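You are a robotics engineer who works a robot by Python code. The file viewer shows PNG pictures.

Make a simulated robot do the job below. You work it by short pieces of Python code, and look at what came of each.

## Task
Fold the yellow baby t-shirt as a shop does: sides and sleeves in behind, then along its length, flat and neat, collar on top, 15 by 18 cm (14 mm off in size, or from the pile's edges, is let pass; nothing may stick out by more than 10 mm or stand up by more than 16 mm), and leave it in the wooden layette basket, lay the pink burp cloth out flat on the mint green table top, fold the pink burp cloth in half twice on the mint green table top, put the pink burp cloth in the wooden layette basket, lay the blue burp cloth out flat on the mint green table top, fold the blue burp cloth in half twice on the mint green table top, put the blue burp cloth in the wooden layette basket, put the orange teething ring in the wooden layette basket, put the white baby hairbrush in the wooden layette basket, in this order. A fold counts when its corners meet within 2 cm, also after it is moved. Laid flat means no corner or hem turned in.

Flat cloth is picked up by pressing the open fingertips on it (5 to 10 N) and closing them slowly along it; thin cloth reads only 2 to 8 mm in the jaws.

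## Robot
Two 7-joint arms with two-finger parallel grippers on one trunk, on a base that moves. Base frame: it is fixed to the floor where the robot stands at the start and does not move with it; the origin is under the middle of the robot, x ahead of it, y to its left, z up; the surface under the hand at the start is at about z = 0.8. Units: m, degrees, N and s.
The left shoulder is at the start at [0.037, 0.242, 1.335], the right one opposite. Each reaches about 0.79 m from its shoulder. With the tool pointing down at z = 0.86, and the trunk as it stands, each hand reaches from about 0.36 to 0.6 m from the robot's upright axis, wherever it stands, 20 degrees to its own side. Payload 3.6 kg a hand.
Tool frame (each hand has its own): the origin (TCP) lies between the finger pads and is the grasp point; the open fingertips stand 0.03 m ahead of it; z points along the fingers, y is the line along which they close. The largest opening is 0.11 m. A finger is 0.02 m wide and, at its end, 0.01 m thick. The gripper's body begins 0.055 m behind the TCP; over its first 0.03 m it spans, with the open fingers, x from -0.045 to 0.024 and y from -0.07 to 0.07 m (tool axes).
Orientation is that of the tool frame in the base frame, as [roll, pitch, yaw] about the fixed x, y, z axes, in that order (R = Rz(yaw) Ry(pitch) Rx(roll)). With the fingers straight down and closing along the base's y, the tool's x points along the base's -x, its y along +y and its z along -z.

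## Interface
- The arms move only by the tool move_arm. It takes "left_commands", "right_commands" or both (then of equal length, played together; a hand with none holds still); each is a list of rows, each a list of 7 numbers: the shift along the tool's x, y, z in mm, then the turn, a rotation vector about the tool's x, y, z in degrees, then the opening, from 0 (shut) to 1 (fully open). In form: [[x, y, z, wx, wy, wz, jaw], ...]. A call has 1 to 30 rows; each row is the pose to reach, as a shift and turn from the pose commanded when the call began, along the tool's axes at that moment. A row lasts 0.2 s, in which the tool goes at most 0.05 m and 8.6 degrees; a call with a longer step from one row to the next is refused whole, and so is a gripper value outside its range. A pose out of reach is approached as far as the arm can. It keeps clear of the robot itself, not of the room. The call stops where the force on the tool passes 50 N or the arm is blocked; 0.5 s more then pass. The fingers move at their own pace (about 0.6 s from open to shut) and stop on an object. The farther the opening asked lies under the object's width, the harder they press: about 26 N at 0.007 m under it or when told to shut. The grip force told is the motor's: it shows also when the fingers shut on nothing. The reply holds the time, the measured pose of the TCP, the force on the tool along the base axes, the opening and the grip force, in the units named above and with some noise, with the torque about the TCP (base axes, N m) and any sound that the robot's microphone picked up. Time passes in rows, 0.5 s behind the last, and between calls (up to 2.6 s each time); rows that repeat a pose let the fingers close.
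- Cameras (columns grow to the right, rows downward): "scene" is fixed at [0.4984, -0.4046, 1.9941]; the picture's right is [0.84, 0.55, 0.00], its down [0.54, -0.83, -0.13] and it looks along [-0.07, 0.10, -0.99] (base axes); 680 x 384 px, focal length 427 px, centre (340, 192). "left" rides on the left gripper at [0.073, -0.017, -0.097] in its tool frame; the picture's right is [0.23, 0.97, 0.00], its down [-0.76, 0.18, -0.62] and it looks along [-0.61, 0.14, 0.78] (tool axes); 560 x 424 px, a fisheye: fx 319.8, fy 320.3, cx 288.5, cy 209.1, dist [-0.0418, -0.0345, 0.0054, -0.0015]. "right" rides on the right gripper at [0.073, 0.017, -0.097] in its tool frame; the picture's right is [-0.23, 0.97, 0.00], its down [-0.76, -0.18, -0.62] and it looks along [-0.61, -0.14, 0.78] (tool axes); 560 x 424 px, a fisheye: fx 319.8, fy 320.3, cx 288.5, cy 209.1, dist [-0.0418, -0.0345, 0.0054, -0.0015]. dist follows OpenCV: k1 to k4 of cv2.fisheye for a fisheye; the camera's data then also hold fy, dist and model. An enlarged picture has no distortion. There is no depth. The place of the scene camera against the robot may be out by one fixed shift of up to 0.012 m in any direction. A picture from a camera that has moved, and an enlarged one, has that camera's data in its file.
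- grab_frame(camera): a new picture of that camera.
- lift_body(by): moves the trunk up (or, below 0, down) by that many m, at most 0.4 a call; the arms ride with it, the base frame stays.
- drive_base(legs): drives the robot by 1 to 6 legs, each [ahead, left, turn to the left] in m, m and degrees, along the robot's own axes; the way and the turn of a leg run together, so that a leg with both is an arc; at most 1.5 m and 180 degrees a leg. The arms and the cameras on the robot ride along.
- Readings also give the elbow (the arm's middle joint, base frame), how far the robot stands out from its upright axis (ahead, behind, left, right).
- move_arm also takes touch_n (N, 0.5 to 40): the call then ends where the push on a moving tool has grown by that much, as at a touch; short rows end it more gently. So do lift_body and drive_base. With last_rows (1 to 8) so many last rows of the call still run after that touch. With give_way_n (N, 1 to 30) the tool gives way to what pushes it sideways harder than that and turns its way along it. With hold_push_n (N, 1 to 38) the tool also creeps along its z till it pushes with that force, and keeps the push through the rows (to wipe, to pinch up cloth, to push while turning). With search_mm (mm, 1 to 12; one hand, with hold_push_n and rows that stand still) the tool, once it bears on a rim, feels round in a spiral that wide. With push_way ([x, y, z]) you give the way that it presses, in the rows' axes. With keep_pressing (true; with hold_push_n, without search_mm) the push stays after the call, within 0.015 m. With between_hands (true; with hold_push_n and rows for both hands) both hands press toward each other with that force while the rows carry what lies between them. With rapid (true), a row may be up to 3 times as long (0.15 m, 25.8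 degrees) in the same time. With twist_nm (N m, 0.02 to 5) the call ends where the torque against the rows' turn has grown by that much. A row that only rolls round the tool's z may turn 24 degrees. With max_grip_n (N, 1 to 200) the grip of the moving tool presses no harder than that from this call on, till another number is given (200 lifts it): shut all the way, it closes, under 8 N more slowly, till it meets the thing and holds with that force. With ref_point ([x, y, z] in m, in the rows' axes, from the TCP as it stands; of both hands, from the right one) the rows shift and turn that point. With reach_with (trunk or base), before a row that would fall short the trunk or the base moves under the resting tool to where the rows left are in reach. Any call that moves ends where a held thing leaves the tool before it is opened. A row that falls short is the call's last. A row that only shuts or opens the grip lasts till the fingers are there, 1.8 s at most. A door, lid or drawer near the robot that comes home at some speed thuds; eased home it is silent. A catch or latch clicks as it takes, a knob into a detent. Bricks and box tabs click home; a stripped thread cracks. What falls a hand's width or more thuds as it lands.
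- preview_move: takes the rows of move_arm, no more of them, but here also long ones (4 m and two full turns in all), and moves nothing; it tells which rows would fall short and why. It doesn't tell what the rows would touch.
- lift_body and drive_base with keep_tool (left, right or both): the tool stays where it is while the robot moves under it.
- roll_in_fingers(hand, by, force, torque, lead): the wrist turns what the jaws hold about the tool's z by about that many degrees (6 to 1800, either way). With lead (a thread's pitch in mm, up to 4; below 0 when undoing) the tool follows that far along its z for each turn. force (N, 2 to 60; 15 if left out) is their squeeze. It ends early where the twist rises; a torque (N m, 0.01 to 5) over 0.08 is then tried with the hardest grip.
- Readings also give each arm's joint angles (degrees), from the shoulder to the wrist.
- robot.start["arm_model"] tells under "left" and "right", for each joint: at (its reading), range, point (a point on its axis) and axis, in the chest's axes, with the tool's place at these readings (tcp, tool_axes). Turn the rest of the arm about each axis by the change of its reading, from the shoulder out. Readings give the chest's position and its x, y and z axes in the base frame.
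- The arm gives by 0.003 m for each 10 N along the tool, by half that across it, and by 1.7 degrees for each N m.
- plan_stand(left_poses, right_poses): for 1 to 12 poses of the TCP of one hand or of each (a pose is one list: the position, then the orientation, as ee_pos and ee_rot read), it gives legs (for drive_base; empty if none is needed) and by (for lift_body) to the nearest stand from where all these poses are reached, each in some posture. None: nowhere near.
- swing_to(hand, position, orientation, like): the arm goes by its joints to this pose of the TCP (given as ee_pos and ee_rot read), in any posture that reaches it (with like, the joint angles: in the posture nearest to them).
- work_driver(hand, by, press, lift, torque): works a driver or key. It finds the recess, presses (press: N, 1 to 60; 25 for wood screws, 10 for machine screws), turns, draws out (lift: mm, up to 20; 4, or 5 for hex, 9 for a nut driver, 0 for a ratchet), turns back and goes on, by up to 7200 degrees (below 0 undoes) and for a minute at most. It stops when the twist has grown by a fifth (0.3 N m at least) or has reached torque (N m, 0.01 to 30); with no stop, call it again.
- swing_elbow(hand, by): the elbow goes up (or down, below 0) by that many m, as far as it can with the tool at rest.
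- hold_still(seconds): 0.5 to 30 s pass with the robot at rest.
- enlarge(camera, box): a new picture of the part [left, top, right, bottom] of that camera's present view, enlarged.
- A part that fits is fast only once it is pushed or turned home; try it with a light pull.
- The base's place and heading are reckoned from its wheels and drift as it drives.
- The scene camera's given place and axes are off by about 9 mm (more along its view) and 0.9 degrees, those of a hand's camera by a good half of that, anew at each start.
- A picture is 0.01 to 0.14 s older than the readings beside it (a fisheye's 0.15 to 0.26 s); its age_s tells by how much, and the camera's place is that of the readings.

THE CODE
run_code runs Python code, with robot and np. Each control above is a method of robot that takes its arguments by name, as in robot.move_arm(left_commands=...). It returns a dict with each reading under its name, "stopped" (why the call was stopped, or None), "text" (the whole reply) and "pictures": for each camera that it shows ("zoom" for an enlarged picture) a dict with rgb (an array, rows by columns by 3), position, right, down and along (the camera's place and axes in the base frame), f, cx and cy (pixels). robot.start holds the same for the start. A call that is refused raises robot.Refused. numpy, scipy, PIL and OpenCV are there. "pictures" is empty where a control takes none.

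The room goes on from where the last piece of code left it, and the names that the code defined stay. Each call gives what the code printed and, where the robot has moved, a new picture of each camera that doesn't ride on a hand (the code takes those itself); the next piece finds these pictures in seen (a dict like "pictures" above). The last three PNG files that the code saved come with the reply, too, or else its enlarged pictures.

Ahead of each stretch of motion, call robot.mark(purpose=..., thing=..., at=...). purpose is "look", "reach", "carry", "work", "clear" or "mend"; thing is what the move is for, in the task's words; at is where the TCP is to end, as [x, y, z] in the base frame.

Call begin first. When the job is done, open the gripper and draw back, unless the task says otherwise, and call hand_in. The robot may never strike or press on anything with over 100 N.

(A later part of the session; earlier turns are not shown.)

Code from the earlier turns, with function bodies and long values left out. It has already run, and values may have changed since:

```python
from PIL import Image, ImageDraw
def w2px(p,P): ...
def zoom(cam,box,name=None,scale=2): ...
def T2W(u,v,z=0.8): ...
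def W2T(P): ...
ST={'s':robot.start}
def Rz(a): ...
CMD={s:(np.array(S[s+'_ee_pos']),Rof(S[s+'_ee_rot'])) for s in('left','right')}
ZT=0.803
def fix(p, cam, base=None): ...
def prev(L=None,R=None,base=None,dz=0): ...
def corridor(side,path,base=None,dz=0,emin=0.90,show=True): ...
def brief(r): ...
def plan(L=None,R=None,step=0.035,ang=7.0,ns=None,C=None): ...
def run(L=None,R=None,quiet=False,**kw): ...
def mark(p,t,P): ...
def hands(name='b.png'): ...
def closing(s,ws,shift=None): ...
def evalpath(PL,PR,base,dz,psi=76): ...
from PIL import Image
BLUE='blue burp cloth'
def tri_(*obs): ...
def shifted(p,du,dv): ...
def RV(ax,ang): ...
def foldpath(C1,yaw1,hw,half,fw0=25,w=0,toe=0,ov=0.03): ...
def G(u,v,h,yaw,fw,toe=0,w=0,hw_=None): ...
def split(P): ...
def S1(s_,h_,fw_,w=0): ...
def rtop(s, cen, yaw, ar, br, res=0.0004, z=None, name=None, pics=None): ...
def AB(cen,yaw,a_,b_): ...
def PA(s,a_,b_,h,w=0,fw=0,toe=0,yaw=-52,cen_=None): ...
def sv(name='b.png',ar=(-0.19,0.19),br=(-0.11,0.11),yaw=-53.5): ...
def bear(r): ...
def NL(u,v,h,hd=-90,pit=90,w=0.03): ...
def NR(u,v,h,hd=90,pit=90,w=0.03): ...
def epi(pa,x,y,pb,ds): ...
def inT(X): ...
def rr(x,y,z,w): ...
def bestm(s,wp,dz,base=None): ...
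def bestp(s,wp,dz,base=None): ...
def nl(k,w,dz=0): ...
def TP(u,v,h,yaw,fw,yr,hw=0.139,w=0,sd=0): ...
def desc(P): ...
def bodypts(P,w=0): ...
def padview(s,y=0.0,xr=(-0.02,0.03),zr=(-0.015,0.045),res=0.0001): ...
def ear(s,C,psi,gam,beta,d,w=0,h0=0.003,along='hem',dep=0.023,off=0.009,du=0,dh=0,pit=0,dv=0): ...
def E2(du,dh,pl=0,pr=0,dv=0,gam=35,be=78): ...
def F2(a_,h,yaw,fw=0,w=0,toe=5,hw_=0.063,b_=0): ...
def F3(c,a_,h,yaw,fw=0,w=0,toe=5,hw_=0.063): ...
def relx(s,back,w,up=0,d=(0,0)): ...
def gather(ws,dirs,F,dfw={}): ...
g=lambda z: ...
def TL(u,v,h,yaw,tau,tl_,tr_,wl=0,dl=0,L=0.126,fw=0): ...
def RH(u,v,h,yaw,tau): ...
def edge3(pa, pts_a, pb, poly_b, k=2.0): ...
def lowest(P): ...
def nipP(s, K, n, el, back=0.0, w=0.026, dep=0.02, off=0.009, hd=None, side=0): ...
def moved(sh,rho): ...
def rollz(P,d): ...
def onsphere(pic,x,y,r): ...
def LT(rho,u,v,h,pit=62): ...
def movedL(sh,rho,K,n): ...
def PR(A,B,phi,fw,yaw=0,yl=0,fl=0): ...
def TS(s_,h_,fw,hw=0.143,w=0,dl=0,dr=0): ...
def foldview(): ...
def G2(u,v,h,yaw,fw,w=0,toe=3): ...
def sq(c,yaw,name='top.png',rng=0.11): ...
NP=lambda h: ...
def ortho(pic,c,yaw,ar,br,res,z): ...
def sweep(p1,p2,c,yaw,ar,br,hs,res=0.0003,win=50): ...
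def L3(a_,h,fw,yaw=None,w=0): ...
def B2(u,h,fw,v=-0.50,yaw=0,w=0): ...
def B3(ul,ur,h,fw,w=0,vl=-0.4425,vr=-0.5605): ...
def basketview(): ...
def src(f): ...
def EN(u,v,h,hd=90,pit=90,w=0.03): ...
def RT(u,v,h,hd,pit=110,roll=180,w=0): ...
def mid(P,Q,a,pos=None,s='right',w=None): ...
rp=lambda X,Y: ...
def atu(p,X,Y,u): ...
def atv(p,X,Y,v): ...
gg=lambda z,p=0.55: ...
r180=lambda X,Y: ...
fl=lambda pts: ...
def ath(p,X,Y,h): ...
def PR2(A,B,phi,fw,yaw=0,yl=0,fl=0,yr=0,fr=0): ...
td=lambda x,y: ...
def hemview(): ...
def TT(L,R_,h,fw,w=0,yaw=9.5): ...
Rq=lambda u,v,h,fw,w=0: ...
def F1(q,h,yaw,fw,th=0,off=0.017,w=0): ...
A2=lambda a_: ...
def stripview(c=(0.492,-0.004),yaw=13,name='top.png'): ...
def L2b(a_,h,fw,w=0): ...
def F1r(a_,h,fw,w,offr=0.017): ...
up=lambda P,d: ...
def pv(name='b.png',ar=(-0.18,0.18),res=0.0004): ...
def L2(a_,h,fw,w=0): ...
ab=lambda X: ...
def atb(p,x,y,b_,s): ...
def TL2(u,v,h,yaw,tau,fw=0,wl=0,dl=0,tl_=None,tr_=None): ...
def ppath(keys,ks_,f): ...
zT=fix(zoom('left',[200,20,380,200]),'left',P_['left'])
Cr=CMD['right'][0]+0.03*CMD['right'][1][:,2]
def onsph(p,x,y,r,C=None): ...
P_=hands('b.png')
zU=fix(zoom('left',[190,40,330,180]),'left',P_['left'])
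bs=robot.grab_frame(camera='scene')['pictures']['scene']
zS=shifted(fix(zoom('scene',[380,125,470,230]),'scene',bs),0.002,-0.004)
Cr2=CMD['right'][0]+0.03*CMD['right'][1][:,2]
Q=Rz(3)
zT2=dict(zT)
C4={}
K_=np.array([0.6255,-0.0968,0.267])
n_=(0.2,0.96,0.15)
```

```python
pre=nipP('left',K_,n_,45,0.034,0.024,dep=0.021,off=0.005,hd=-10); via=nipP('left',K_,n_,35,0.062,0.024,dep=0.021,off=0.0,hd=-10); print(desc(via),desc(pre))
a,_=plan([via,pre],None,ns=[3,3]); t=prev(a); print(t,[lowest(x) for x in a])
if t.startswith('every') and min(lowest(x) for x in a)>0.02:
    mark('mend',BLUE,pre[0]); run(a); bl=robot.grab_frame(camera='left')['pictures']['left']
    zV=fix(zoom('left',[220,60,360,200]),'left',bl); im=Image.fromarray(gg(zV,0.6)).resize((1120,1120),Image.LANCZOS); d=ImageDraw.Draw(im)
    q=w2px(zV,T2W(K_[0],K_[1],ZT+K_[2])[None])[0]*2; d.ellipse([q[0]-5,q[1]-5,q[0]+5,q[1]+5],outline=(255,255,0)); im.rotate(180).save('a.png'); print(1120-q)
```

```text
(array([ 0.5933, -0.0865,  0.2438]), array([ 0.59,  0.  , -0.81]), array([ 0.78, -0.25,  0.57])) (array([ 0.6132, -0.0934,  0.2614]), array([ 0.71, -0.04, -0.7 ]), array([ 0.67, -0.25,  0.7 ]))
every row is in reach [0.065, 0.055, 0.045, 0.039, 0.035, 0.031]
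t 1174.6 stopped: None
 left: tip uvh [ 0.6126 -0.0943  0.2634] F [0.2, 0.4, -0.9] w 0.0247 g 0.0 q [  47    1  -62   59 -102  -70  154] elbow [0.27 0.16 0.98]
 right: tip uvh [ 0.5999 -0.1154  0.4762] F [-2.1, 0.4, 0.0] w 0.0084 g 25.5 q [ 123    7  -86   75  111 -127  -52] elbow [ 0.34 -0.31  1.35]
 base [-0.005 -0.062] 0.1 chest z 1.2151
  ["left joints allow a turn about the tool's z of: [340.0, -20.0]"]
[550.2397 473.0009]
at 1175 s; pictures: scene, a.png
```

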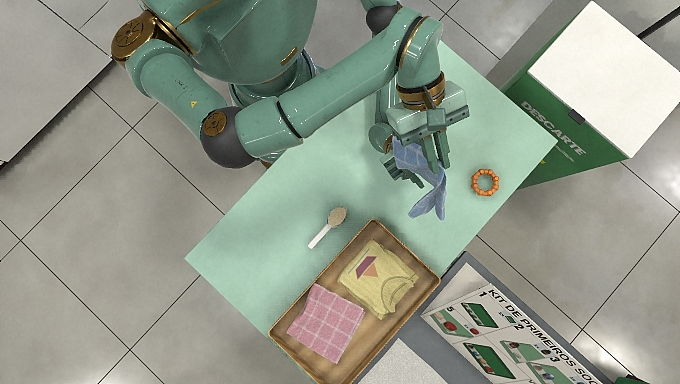

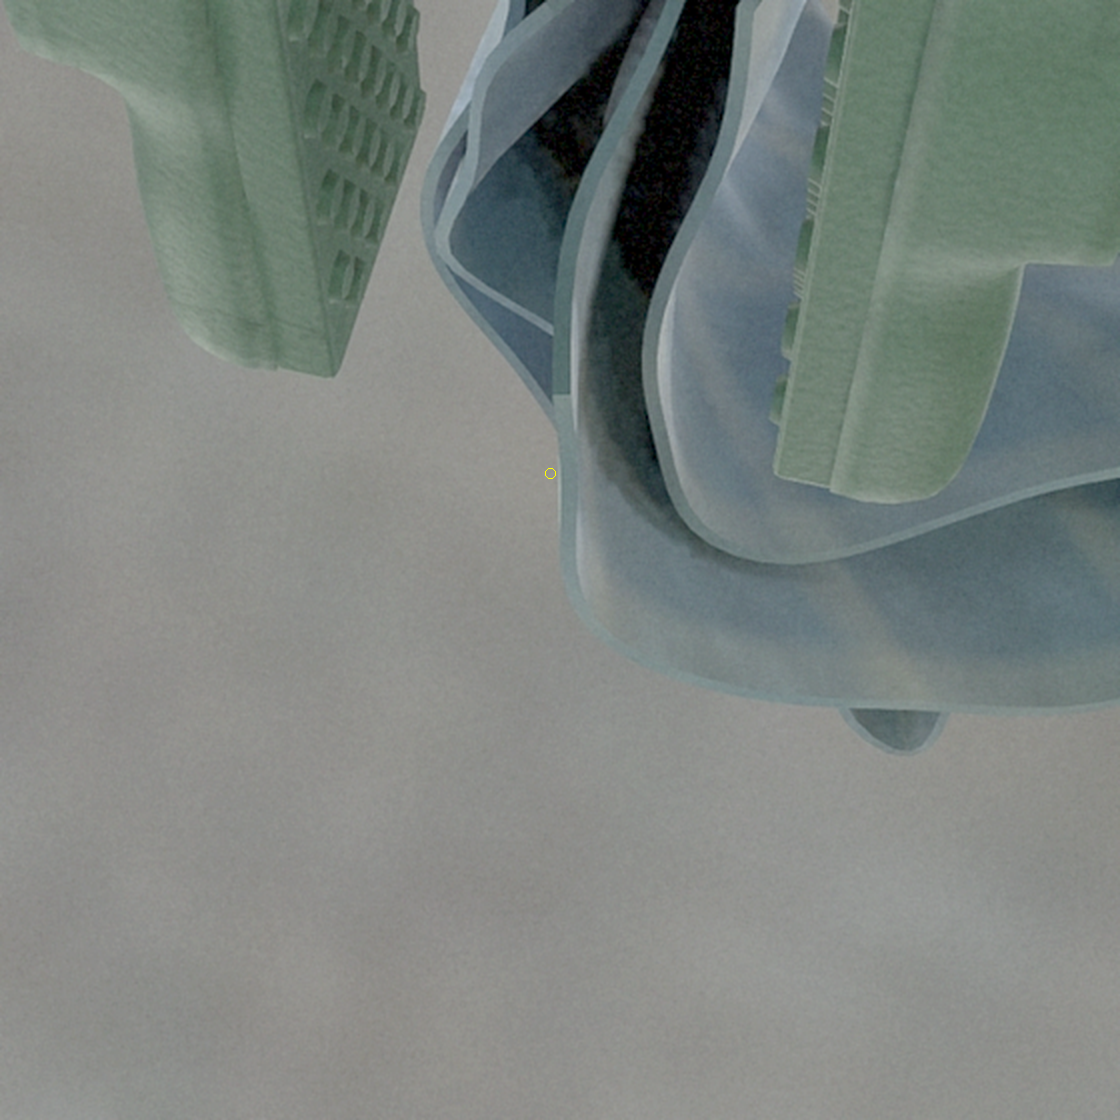

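```python
K2,e=tri_((zU,*r180(208,898)),(zV,*r180(562,395))); print(K2,e); T2_,e=tri_((zU,*r180(372,742)),(zV,*r180(745,8))); print('T rear',T2_,e)
fin=nipP('left',K2,n_,45,0,0.024,dep=0.021,off=0.005,hd=-10); tp=fin[0]+0.03*fin[1][:,2]
tf=lambda X:np.round(fin[1].T@(T2W(X[0],X[1],ZT+X[2])-tp),4).tolist()
print('K',tf(K2),'T',tf(T2_),'Bf',tf(C4['B front']))
for X,e in edge3(zV,fl([(735,110),(700,210),(650,350),(680,500),(780,560),(950,520)]),zU,fl([(372,742),(345,735),(325,726),(372,742),(450,742),(600,718),(820,693)])): print('T side',tf(X),e)
for X,e in edge3(zV,fl([(567,480),(572,580),(620,650),(750,697),(900,708)]),zU,fl([(208,898),(222,890),(240,870),(280,862),(400,858),(600,838),(800,800)])): print('B side',tf(X),e)
for X,e in edge3(zV,fl([(565,260),(600,150),(660,30)]),zU,fl([(208,898),(230,830),(262,745),(330,660),(400,545)])): print('B hem',tf(X),e)
```

```text
[ 0.6184 -0.0957  0.2618] 0.0007
T rear [ 0.5912 -0.0977  0.2633] 0.0009
K [0.005, 0.0, -0.021] T [-0.0154, -0.0072, -0.0377] Bf [-0.019, 0.007, -0.019]
T side [-0.0145, -0.0059, -0.0275] 1
T side [-0.0128, -0.0049, -0.016] 0
T side [-0.0119, -0.0021, 0.0029] 14
T side [-0.0113, -0.0055, 0.0257] 1
T side [-0.0142, -0.0146, 0.0391] 1
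T side [-0.0235, -0.0295, 0.043] 1
B side [0.0069, 0.0001, -0.0117] 6
B side [0.0072, -0.0006, 0.0016] 1
B side [0.0055, -0.0044, 0.0194] 0
B side [0.0005, -0.0143, 0.0337] 0
B side [-0.0059, -0.027, 0.0458] 3
B hem [0.0028, 0.0013, -0.0346] 20
B hem [-0.0028, 0.0004, -0.0372] 4
B hem [-0.0168, -0.001, -0.0323] 2
at 1175 s; pictures: none, as the robot has not moved
```

```python
fin=nipP('left',K2,n_,45,0,0.022,dep=0.022,off=0.0015,hd=-10)
a,_=plan([fin],None,ns=[4]); t=prev(a); print(t)
if t.startswith('every'):
    mark('mend',BLUE,fin[0]); run(a); bl=robot.grab_frame(camera='left')['pictures']['left']
    zW=fix(zoom('left',[220,100,360,240]),'left',bl); Image.fromarray(gg(zW,0.6)).resize((1120,1120),Image.LANCZOS).rotate(180).save('a.png')
```

```text
every row is in reach
t 1177.7 stopped: None
 left: tip uvh [ 0.6324 -0.1009  0.2779] F [0.5, 0.5, -1.1] w 0.0217 g 0.0 q [  50    0  -62   56 -101  -68  154] elbow [0.28 0.15 0.99]
 right: tip uvh [ 0.6001 -0.1155  0.4761] F [-2.2, 0.3, 0.1] w 0.0084 g 25.3 q [ 123    7  -86   75  111 -127  -52] elbow [ 0.34 -0.31  1.35]
 base [-0.005 -0.062] 0.1 chest z 1.2151
  ["left joints allow a turn about the tool's z of: [340.0, -10.0]"]
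at 1178 s; pictures: scene, a.png
```

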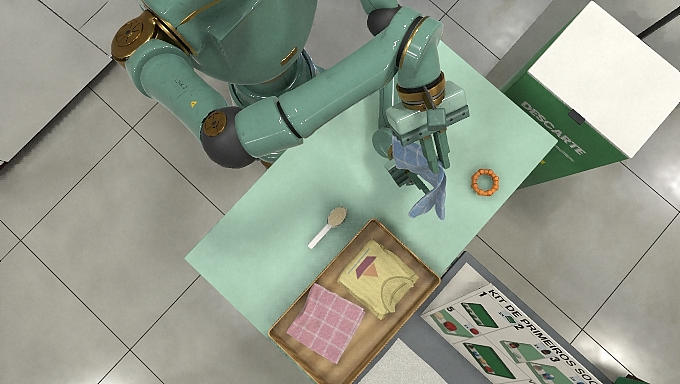

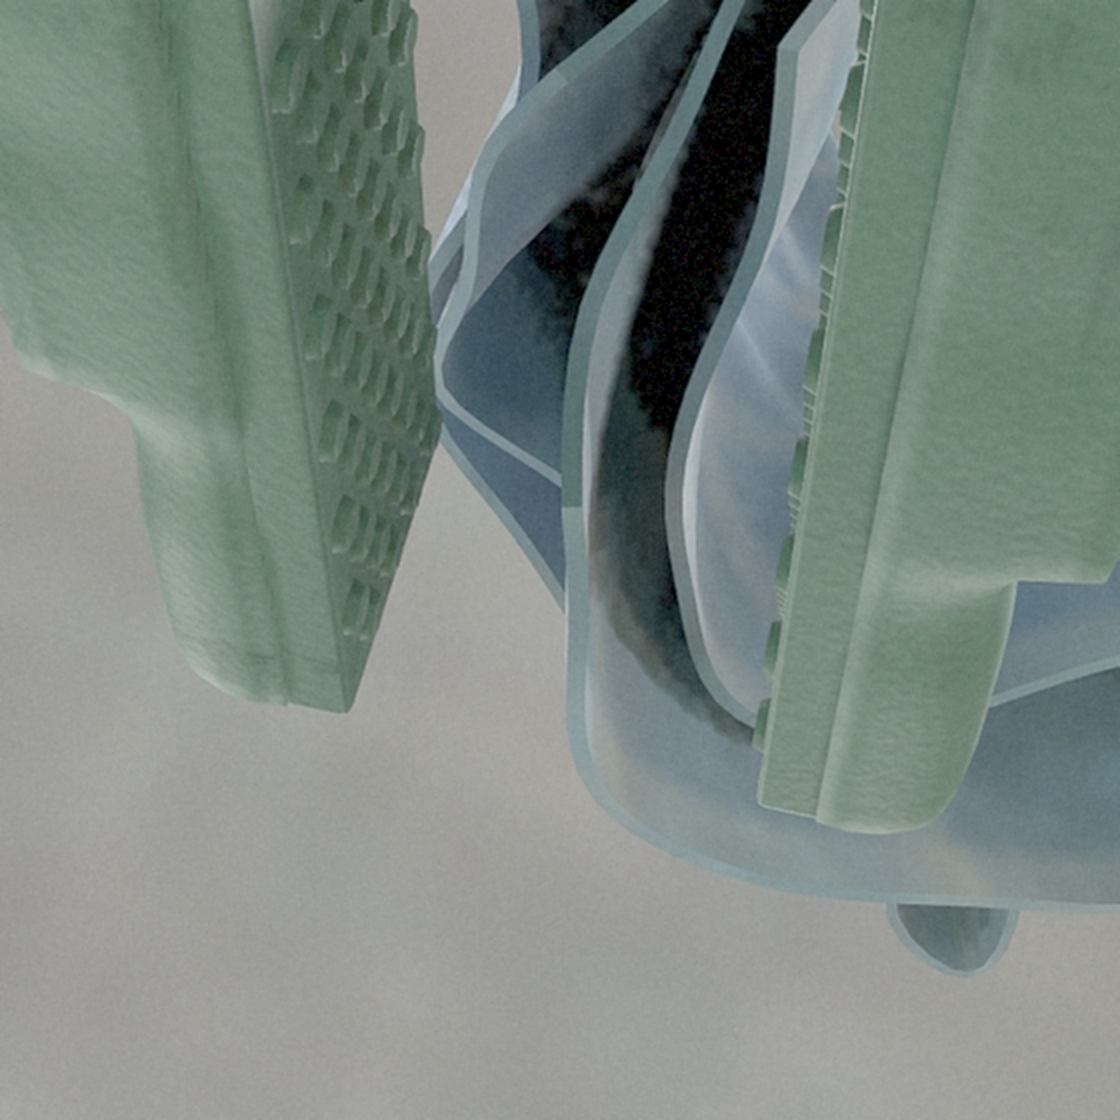

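```python
p,R=CMD['left']; tp=p+0.03*R[:,2]; tf=lambda X:np.round(R.T@(T2W(X[0],X[1],ZT+X[2])-tp),4)
Kk=tf(tri_((zU,*r180(208,898)),(zV,*r180(562,395)),(zW,*r180(572,508)))[0]); Tt=tf(tri_((zU,*r180(372,742)),(zV,*r180(745,8)),(zW,*r180(790,47)))[0])
print('K',Kk,tf(tri_((zV,*r180(562,395)),(zW,*r180(572,508)))[0]),'T',Tt,tf(tri_((zV,*r180(745,8)),(zW,*r180(790,47)))[0]))
S_=[tf(X) for X,e in edge3(zW,fl([(775,200),(730,320),(690,410)]),zU,fl([(372,742),(345,735),(325,726)]))]; print(S_)
if Kk[2]<-0.014 and Tt[0]<-0.015:
    run(closing('left',[0.012,0,0])); z1=zoom('left',[220,100,360,240]); Image.fromarray(gg(z1,0.6)).resize((1000,1000),Image.LANCZOS).rotate(180).save('a.png')
```

```text
K [ 0.0016  0.0001 -0.0186] [-0.02    0.0053  0.0196] T [-0.019  -0.0072 -0.0355] [-0.0422 -0.0045 -0.0085]
[array([-0.0179, -0.0073, -0.021 ]), array([-0.0172, -0.0056, -0.0105]), array([-0.0158, -0.003 , -0.0009])]
t 1178.9 stopped: None
 left: tip uvh [ 0.6321 -0.101   0.2777] F [0.2, 0.7, -1.2] w 0.0017 g 25.8 q [  50    0  -62   56 -101  -68  154] elbow [0.28 0.15 0.99]
 right: tip uvh [ 0.6    -0.1155  0.4762] F [-2.4, 0.4, 0.1] w 0.0084 g 25.5 q [ 123    7  -86   75  111 -127  -52] elbow [ 0.34 -0.31  1.35]
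 base [-0.005 -0.062] 0.1 chest z 1.2151
  ["left joints allow a turn about the tool's z of: [340.0, -10.0]"]
at 1179 s; pictures: scene, a.png
```

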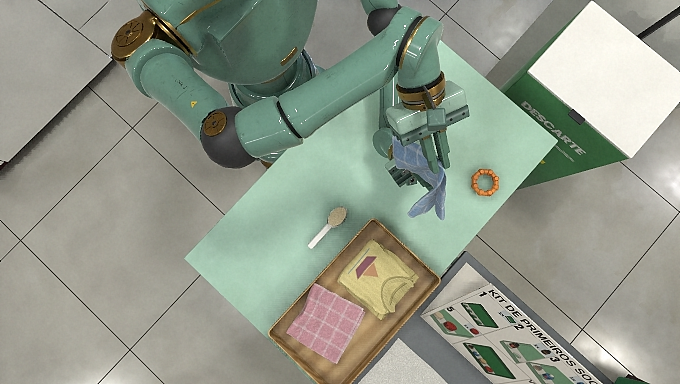

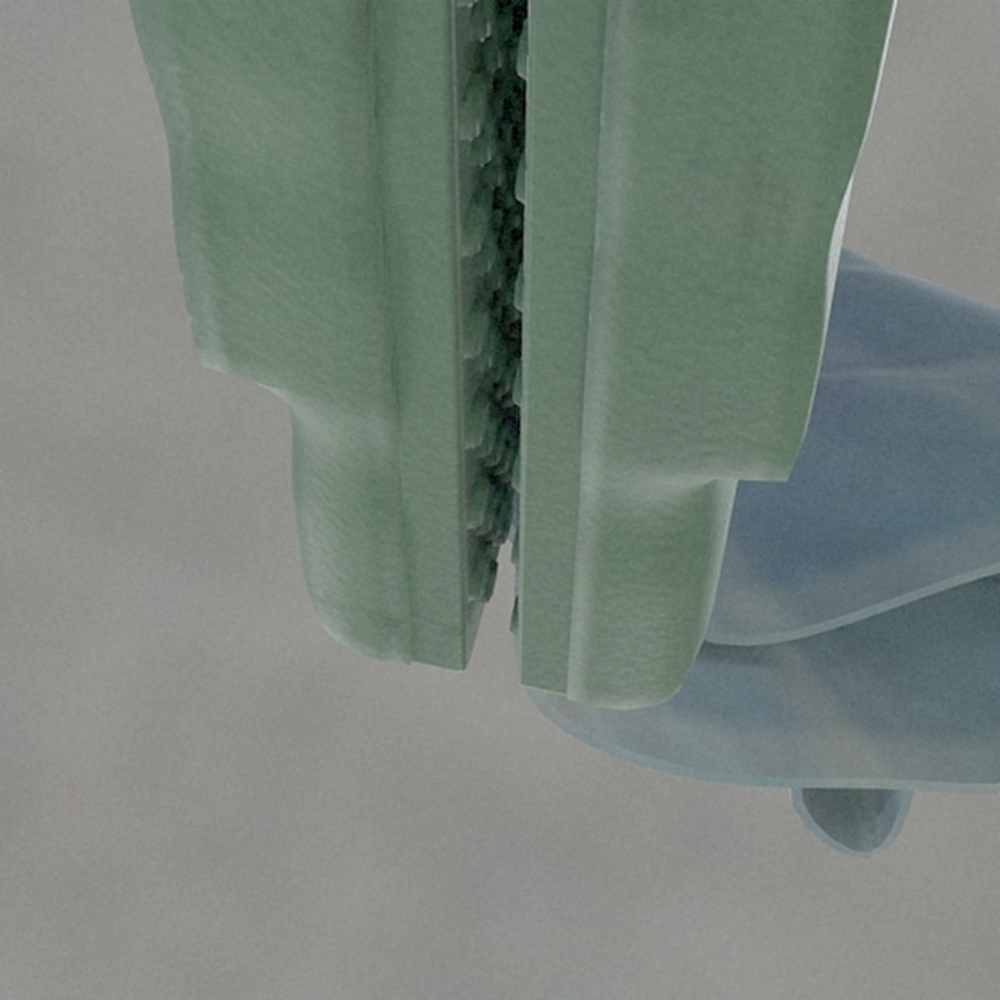

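```python
L_=[NL(0.62,-0.075,0.32,-26,112,0),NL(0.59,-0.038,0.355,-31,86,0),NL(0.56,-0.008,0.39,-33,50,0)]
R_=[RH(0.595,-0.14,0.468,82,47),RH(0.60,-0.16,0.435,96,48),RH(0.605,-0.155,0.38,105,46)]
a,b=plan(L_,R_,ang=7); t=prev(a,b); e=evalpath(a,b,None,0); print(len(a),t,e,[td(x,y) for x,y in zip(a,b)])
if t.startswith('every') and e[1]>0.02:
    mark('mend',BLUE,a[-1][0]); run(a,b); P_=hands('b.png'); zoom('scene',[340,110,500,260],'top.png',1.3)
```

```text
14 every row is in reach (25, np.float64(0.053), 68, np.float64(0.175)) [0.191, 0.181, 0.172, 0.165, 0.155, 0.148, 0.146, 0.147, 0.143, 0.141, 0.141, 0.143, 0.148, 0.154]
t 1182.1 stopped: None
 left: tip uvh [ 0.5597 -0.008   0.3846] F [0.4, 0.0, -0.8] w 0.0017 g 26.1 q [ 95  35 -65 111  90 -89  68] elbow [0.33 0.34 1.22]
 right: tip uvh [ 0.6052 -0.1556  0.3764] F [-2.7, 0.3, 1.7] w 0.0032 g 26.4 q [ 99  31 -70 102  89 -99 -98] elbow [ 0.34 -0.44  1.23]
 base [-0.005 -0.062] 0.1 chest z 1.215
  ["left joints allow a turn about the tool's z of: [240.0, -100.0]", "right joints allow a turn about the tool's z of: [270.0, -70.0]"]
at 1183 s; pictures: scene, b.png, top.png
```

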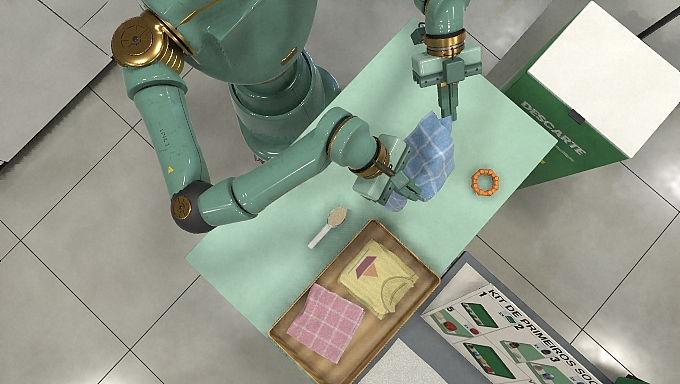

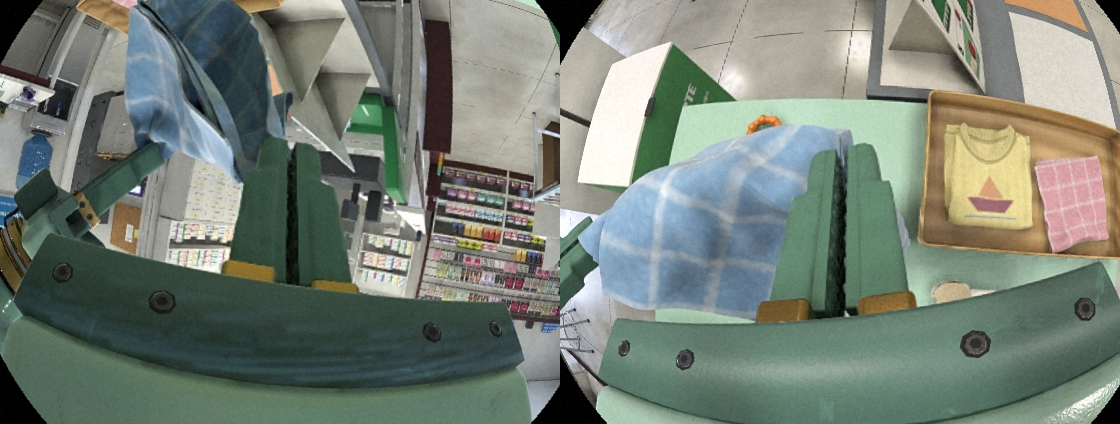

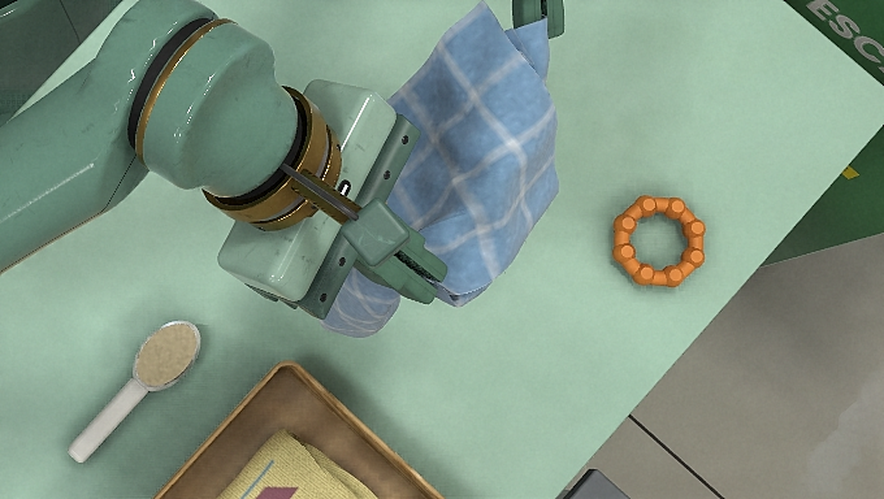

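```python
L_=[NL(0.56,-0.008,0.395,-33,50,0),NL(0.562,-0.004,0.425,-32,50,0),rollz(NL(0.575,-0.008,0.475,-20,52,0),90),rollz(NL(0.59,-0.025,0.49,-8,64,0),180),LT(25,0.61,-0.055,0.488,94),LT(42,0.618,-0.072,0.487,110)]
R_=[relx('right',0.003,0.024),relx('right',0.03,0.03,d=(0,-0.012)),rollz(NR(0.57,-0.19,0.27,22,60,0.03),-90),NR(0.505,-0.125,0.195,24,82,0.028),NR(0.49,-0.10,0.19,14,84,0.028),NR(0.483,-0.085,0.188,6,84,0.028)]
a,b=plan(L_,R_,ns=[1,2,12,12,7,4]); print(evalpath(a,b,None,0),min(lowest(x) for x in b)); t=prev(a[:15],b[:15]); print(t,prev(L_,R_))
if t.startswith('every'):
    mark('mend',BLUE,b[-1][0]); r=run(a[:15],b[:15]); t=prev(a[15:],b[15:]); print(t)
    if t.startswith('every') and not r['stopped']: run(a[15:],b[15:])
    P_=hands('b.png')
```

```text
(13, np.float64(0.059), 69, np.float64(0.041)) 0.099
every row is in reach every row is in reach
t 1187.5 stopped: None
 left: tip uvh [ 0.5752 -0.0073  0.4701] F [0.5, 0.4, -0.6] w 0.0017 g 26.3 q [ 107   27  -65  102   95 -104   -6] elbow [0.34 0.3  1.28]
 right: tip uvh [ 0.5698 -0.1903  0.2668] F [-2.9, 0.2, 2.4] w 0.0304 g 0.0 q [ 66  46 -60 123  53 -76 -18] elbow [ 0.27 -0.51  1.11]
 base [-0.005 -0.062] 0.1 chest z 1.215
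  ["left joints allow a turn about the tool's z of: [160.0, -180.0]", "right joints allow a turn about the tool's z of: [240.0, -210.0]"]
every row is in reach
t 1192.7 stopped: None
 left: tip uvh [ 0.6175 -0.0719  0.4827] F [-0.1, 0.8, -1.2] w 0.0017 g 26.1 q [ 100  -10  -94   69   43 -145  -36] elbow [0.36 0.09 1.23]
 right: tip uvh [ 0.4823 -0.0851  0.1848] F [-3.3, 0.3, 1.4] w 0.0274 g 0.0 q [  2  -2 -41 121 -38 -54  54] elbow [ 0.05 -0.27  0.9 ]
 base [-0.005 -0.062] 0.1 chest z 1.215
  ["left joints allow a turn about the tool's z of: [150.0, -260.0]", "right joints allow a turn about the tool's z of: [0.0, -360.0]"]
at 1193 s; pictures: scene, b.png
```

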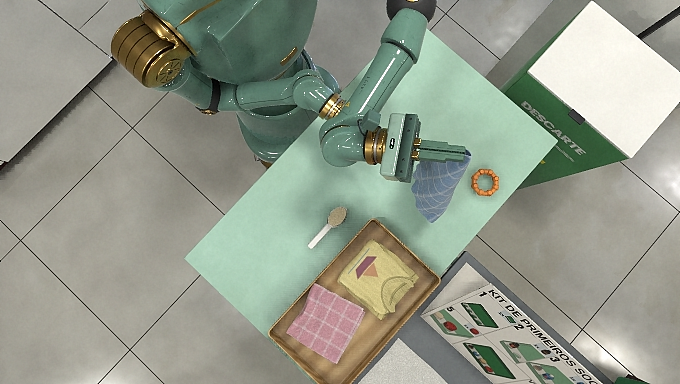

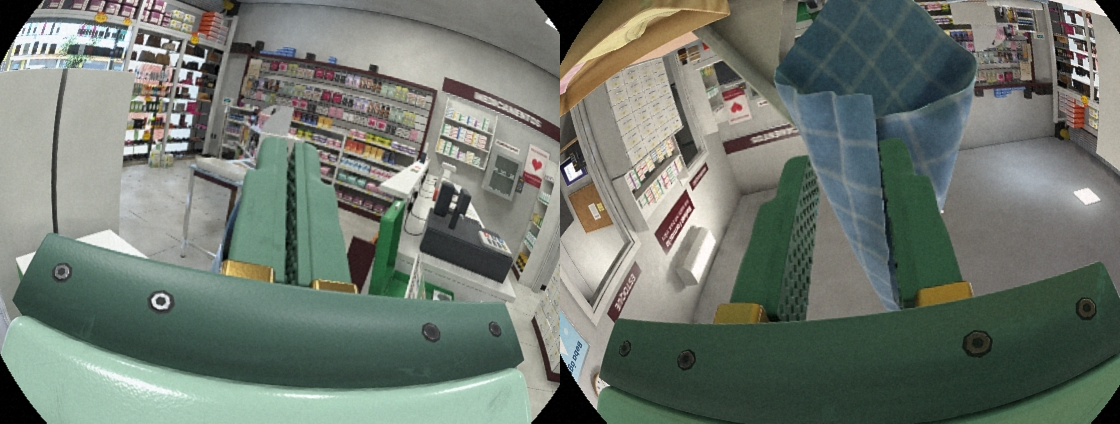

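```python
brief(ST['s']) if False else None
for f in (nipP,zoom,tri_,fix,PR,TS,LT,NR,plan,run,closing,relx,r180,fl,ath,gg):
    try: src(f)
    except Exception as e: print(f,e)
```

```text
at 1193 s; pictures: none, as the robot has not moved
```

```python
for f in (nipP,zoom,tri_,fix,PR,TS,LT,NR,plan,run,closing,relx,r180,fl,ath,gg):
    try: print(src(f))
    except Exception as e: print(f,e)
```

```text
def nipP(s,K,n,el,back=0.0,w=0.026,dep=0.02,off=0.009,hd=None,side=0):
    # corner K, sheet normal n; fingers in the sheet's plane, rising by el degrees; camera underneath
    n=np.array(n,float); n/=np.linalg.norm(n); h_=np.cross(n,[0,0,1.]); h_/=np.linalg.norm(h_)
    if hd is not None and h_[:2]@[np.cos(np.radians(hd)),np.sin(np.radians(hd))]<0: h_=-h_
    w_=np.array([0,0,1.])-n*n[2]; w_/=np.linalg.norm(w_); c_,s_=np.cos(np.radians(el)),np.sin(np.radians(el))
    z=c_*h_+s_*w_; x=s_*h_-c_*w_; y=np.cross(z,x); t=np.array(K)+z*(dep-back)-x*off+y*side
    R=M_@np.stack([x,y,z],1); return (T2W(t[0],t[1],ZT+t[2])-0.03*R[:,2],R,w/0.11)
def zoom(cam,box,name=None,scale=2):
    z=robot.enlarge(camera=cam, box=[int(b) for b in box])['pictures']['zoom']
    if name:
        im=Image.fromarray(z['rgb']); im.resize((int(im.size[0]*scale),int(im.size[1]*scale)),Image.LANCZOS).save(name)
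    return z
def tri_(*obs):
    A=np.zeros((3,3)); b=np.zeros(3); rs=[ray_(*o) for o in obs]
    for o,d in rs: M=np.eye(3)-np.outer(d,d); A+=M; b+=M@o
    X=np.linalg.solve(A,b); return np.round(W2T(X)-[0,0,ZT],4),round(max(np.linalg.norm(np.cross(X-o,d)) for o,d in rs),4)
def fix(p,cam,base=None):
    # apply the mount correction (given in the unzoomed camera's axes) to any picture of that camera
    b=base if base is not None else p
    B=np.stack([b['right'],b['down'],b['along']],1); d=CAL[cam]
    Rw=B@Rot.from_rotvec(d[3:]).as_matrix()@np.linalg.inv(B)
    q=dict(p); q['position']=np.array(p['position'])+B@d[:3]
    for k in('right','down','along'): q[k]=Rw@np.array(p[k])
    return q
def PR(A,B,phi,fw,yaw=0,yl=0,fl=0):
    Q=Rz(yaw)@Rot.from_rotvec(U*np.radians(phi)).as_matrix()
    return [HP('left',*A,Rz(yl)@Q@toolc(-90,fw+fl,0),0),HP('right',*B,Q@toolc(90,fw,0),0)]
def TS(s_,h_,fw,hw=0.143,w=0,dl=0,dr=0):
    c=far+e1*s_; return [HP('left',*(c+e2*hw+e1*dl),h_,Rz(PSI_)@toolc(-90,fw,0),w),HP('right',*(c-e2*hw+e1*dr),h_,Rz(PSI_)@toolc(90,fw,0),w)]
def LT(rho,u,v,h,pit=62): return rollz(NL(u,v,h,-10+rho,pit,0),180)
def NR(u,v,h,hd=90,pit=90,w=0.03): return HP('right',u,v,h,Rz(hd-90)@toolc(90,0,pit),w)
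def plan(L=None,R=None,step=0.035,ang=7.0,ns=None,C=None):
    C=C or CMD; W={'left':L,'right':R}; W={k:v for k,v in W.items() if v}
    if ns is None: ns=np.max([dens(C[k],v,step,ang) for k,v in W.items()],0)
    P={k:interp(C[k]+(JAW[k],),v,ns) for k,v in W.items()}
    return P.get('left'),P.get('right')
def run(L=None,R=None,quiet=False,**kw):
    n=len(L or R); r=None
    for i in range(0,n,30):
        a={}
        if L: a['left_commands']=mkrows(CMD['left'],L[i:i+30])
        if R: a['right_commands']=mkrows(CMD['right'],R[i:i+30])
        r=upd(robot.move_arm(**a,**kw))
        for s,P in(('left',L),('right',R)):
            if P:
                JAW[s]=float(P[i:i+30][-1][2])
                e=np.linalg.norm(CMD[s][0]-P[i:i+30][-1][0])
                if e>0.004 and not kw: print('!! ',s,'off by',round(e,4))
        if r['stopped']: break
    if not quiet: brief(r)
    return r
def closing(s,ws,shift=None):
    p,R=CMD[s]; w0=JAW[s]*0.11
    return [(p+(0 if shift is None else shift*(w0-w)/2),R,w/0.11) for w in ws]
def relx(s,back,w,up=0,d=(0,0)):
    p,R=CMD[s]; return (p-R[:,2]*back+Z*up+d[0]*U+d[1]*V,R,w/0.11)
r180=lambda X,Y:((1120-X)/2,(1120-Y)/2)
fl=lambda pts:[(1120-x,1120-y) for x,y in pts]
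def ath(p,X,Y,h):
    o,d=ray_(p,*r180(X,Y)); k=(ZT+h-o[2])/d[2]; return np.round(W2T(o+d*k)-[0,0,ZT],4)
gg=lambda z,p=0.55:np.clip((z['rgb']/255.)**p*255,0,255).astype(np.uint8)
at 1193 s; pictures: none, as the robot has not moved
```

```python
import linecache
ks=sorted([k for k in linecache.cache if k.startswith('code')],key=lambda k:int(k[4:]))
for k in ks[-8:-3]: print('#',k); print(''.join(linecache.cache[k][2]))
pr=robot.grab_frame(camera='right')['pictures']['right']
Image.fromarray(gg(pr,0.7)).resize((1120,848),Image.LANCZOS).save('r.png')
pl=robot.grab_frame(camera='left')['pictures']['left']
Image.fromarray(gg(pl,0.7)).resize((1120,848),Image.LANCZOS).save('l.png')
ps=robot.grab_frame(camera='scene')['pictures']['scene']
Image.fromarray(gg(ps,0.8)).resize((1360,768),Image.LANCZOS).save('s.png')
```

```text
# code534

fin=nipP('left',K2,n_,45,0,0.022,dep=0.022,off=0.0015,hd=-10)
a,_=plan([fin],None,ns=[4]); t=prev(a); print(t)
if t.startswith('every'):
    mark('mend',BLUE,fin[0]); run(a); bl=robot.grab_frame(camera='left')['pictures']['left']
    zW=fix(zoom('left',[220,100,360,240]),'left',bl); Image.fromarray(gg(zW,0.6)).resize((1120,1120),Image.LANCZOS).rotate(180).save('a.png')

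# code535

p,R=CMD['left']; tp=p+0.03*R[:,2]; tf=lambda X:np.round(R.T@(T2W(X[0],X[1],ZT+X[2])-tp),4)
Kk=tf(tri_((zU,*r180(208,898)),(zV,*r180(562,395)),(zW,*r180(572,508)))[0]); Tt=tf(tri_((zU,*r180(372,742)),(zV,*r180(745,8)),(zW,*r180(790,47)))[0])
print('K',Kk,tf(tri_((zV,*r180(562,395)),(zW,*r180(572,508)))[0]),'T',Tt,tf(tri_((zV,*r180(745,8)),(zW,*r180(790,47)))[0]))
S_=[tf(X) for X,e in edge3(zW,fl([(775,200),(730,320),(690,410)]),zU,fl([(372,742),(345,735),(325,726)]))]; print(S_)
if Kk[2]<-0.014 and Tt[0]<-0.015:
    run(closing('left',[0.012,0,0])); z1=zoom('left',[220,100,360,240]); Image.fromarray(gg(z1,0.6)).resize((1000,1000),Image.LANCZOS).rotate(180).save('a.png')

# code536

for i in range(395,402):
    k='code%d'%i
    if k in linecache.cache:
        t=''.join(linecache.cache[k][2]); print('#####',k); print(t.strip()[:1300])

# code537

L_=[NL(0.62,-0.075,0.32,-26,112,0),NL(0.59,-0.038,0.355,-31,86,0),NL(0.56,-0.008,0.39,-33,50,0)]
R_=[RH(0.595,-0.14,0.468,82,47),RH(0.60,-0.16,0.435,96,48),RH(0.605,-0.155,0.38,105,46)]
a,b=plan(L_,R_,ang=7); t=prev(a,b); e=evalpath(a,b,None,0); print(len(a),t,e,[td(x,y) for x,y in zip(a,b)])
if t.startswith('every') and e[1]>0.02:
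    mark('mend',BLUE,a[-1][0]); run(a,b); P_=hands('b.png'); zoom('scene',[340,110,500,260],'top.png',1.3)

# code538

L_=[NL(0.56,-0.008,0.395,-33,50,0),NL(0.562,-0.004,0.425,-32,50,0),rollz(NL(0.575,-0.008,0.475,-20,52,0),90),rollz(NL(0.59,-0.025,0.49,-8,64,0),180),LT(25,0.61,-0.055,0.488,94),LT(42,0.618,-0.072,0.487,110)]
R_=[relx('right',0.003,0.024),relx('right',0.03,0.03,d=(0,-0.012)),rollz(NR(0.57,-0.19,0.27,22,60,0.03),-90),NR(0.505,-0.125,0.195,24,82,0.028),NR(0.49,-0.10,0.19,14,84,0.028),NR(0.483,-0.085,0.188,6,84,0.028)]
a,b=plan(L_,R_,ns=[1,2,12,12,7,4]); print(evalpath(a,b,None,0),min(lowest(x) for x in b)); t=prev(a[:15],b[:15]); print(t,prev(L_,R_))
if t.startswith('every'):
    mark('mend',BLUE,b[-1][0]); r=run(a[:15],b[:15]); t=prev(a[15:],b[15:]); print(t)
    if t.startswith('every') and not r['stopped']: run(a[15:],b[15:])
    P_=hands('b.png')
at 1197 s; pictures: r.png, l.png, s.png
```

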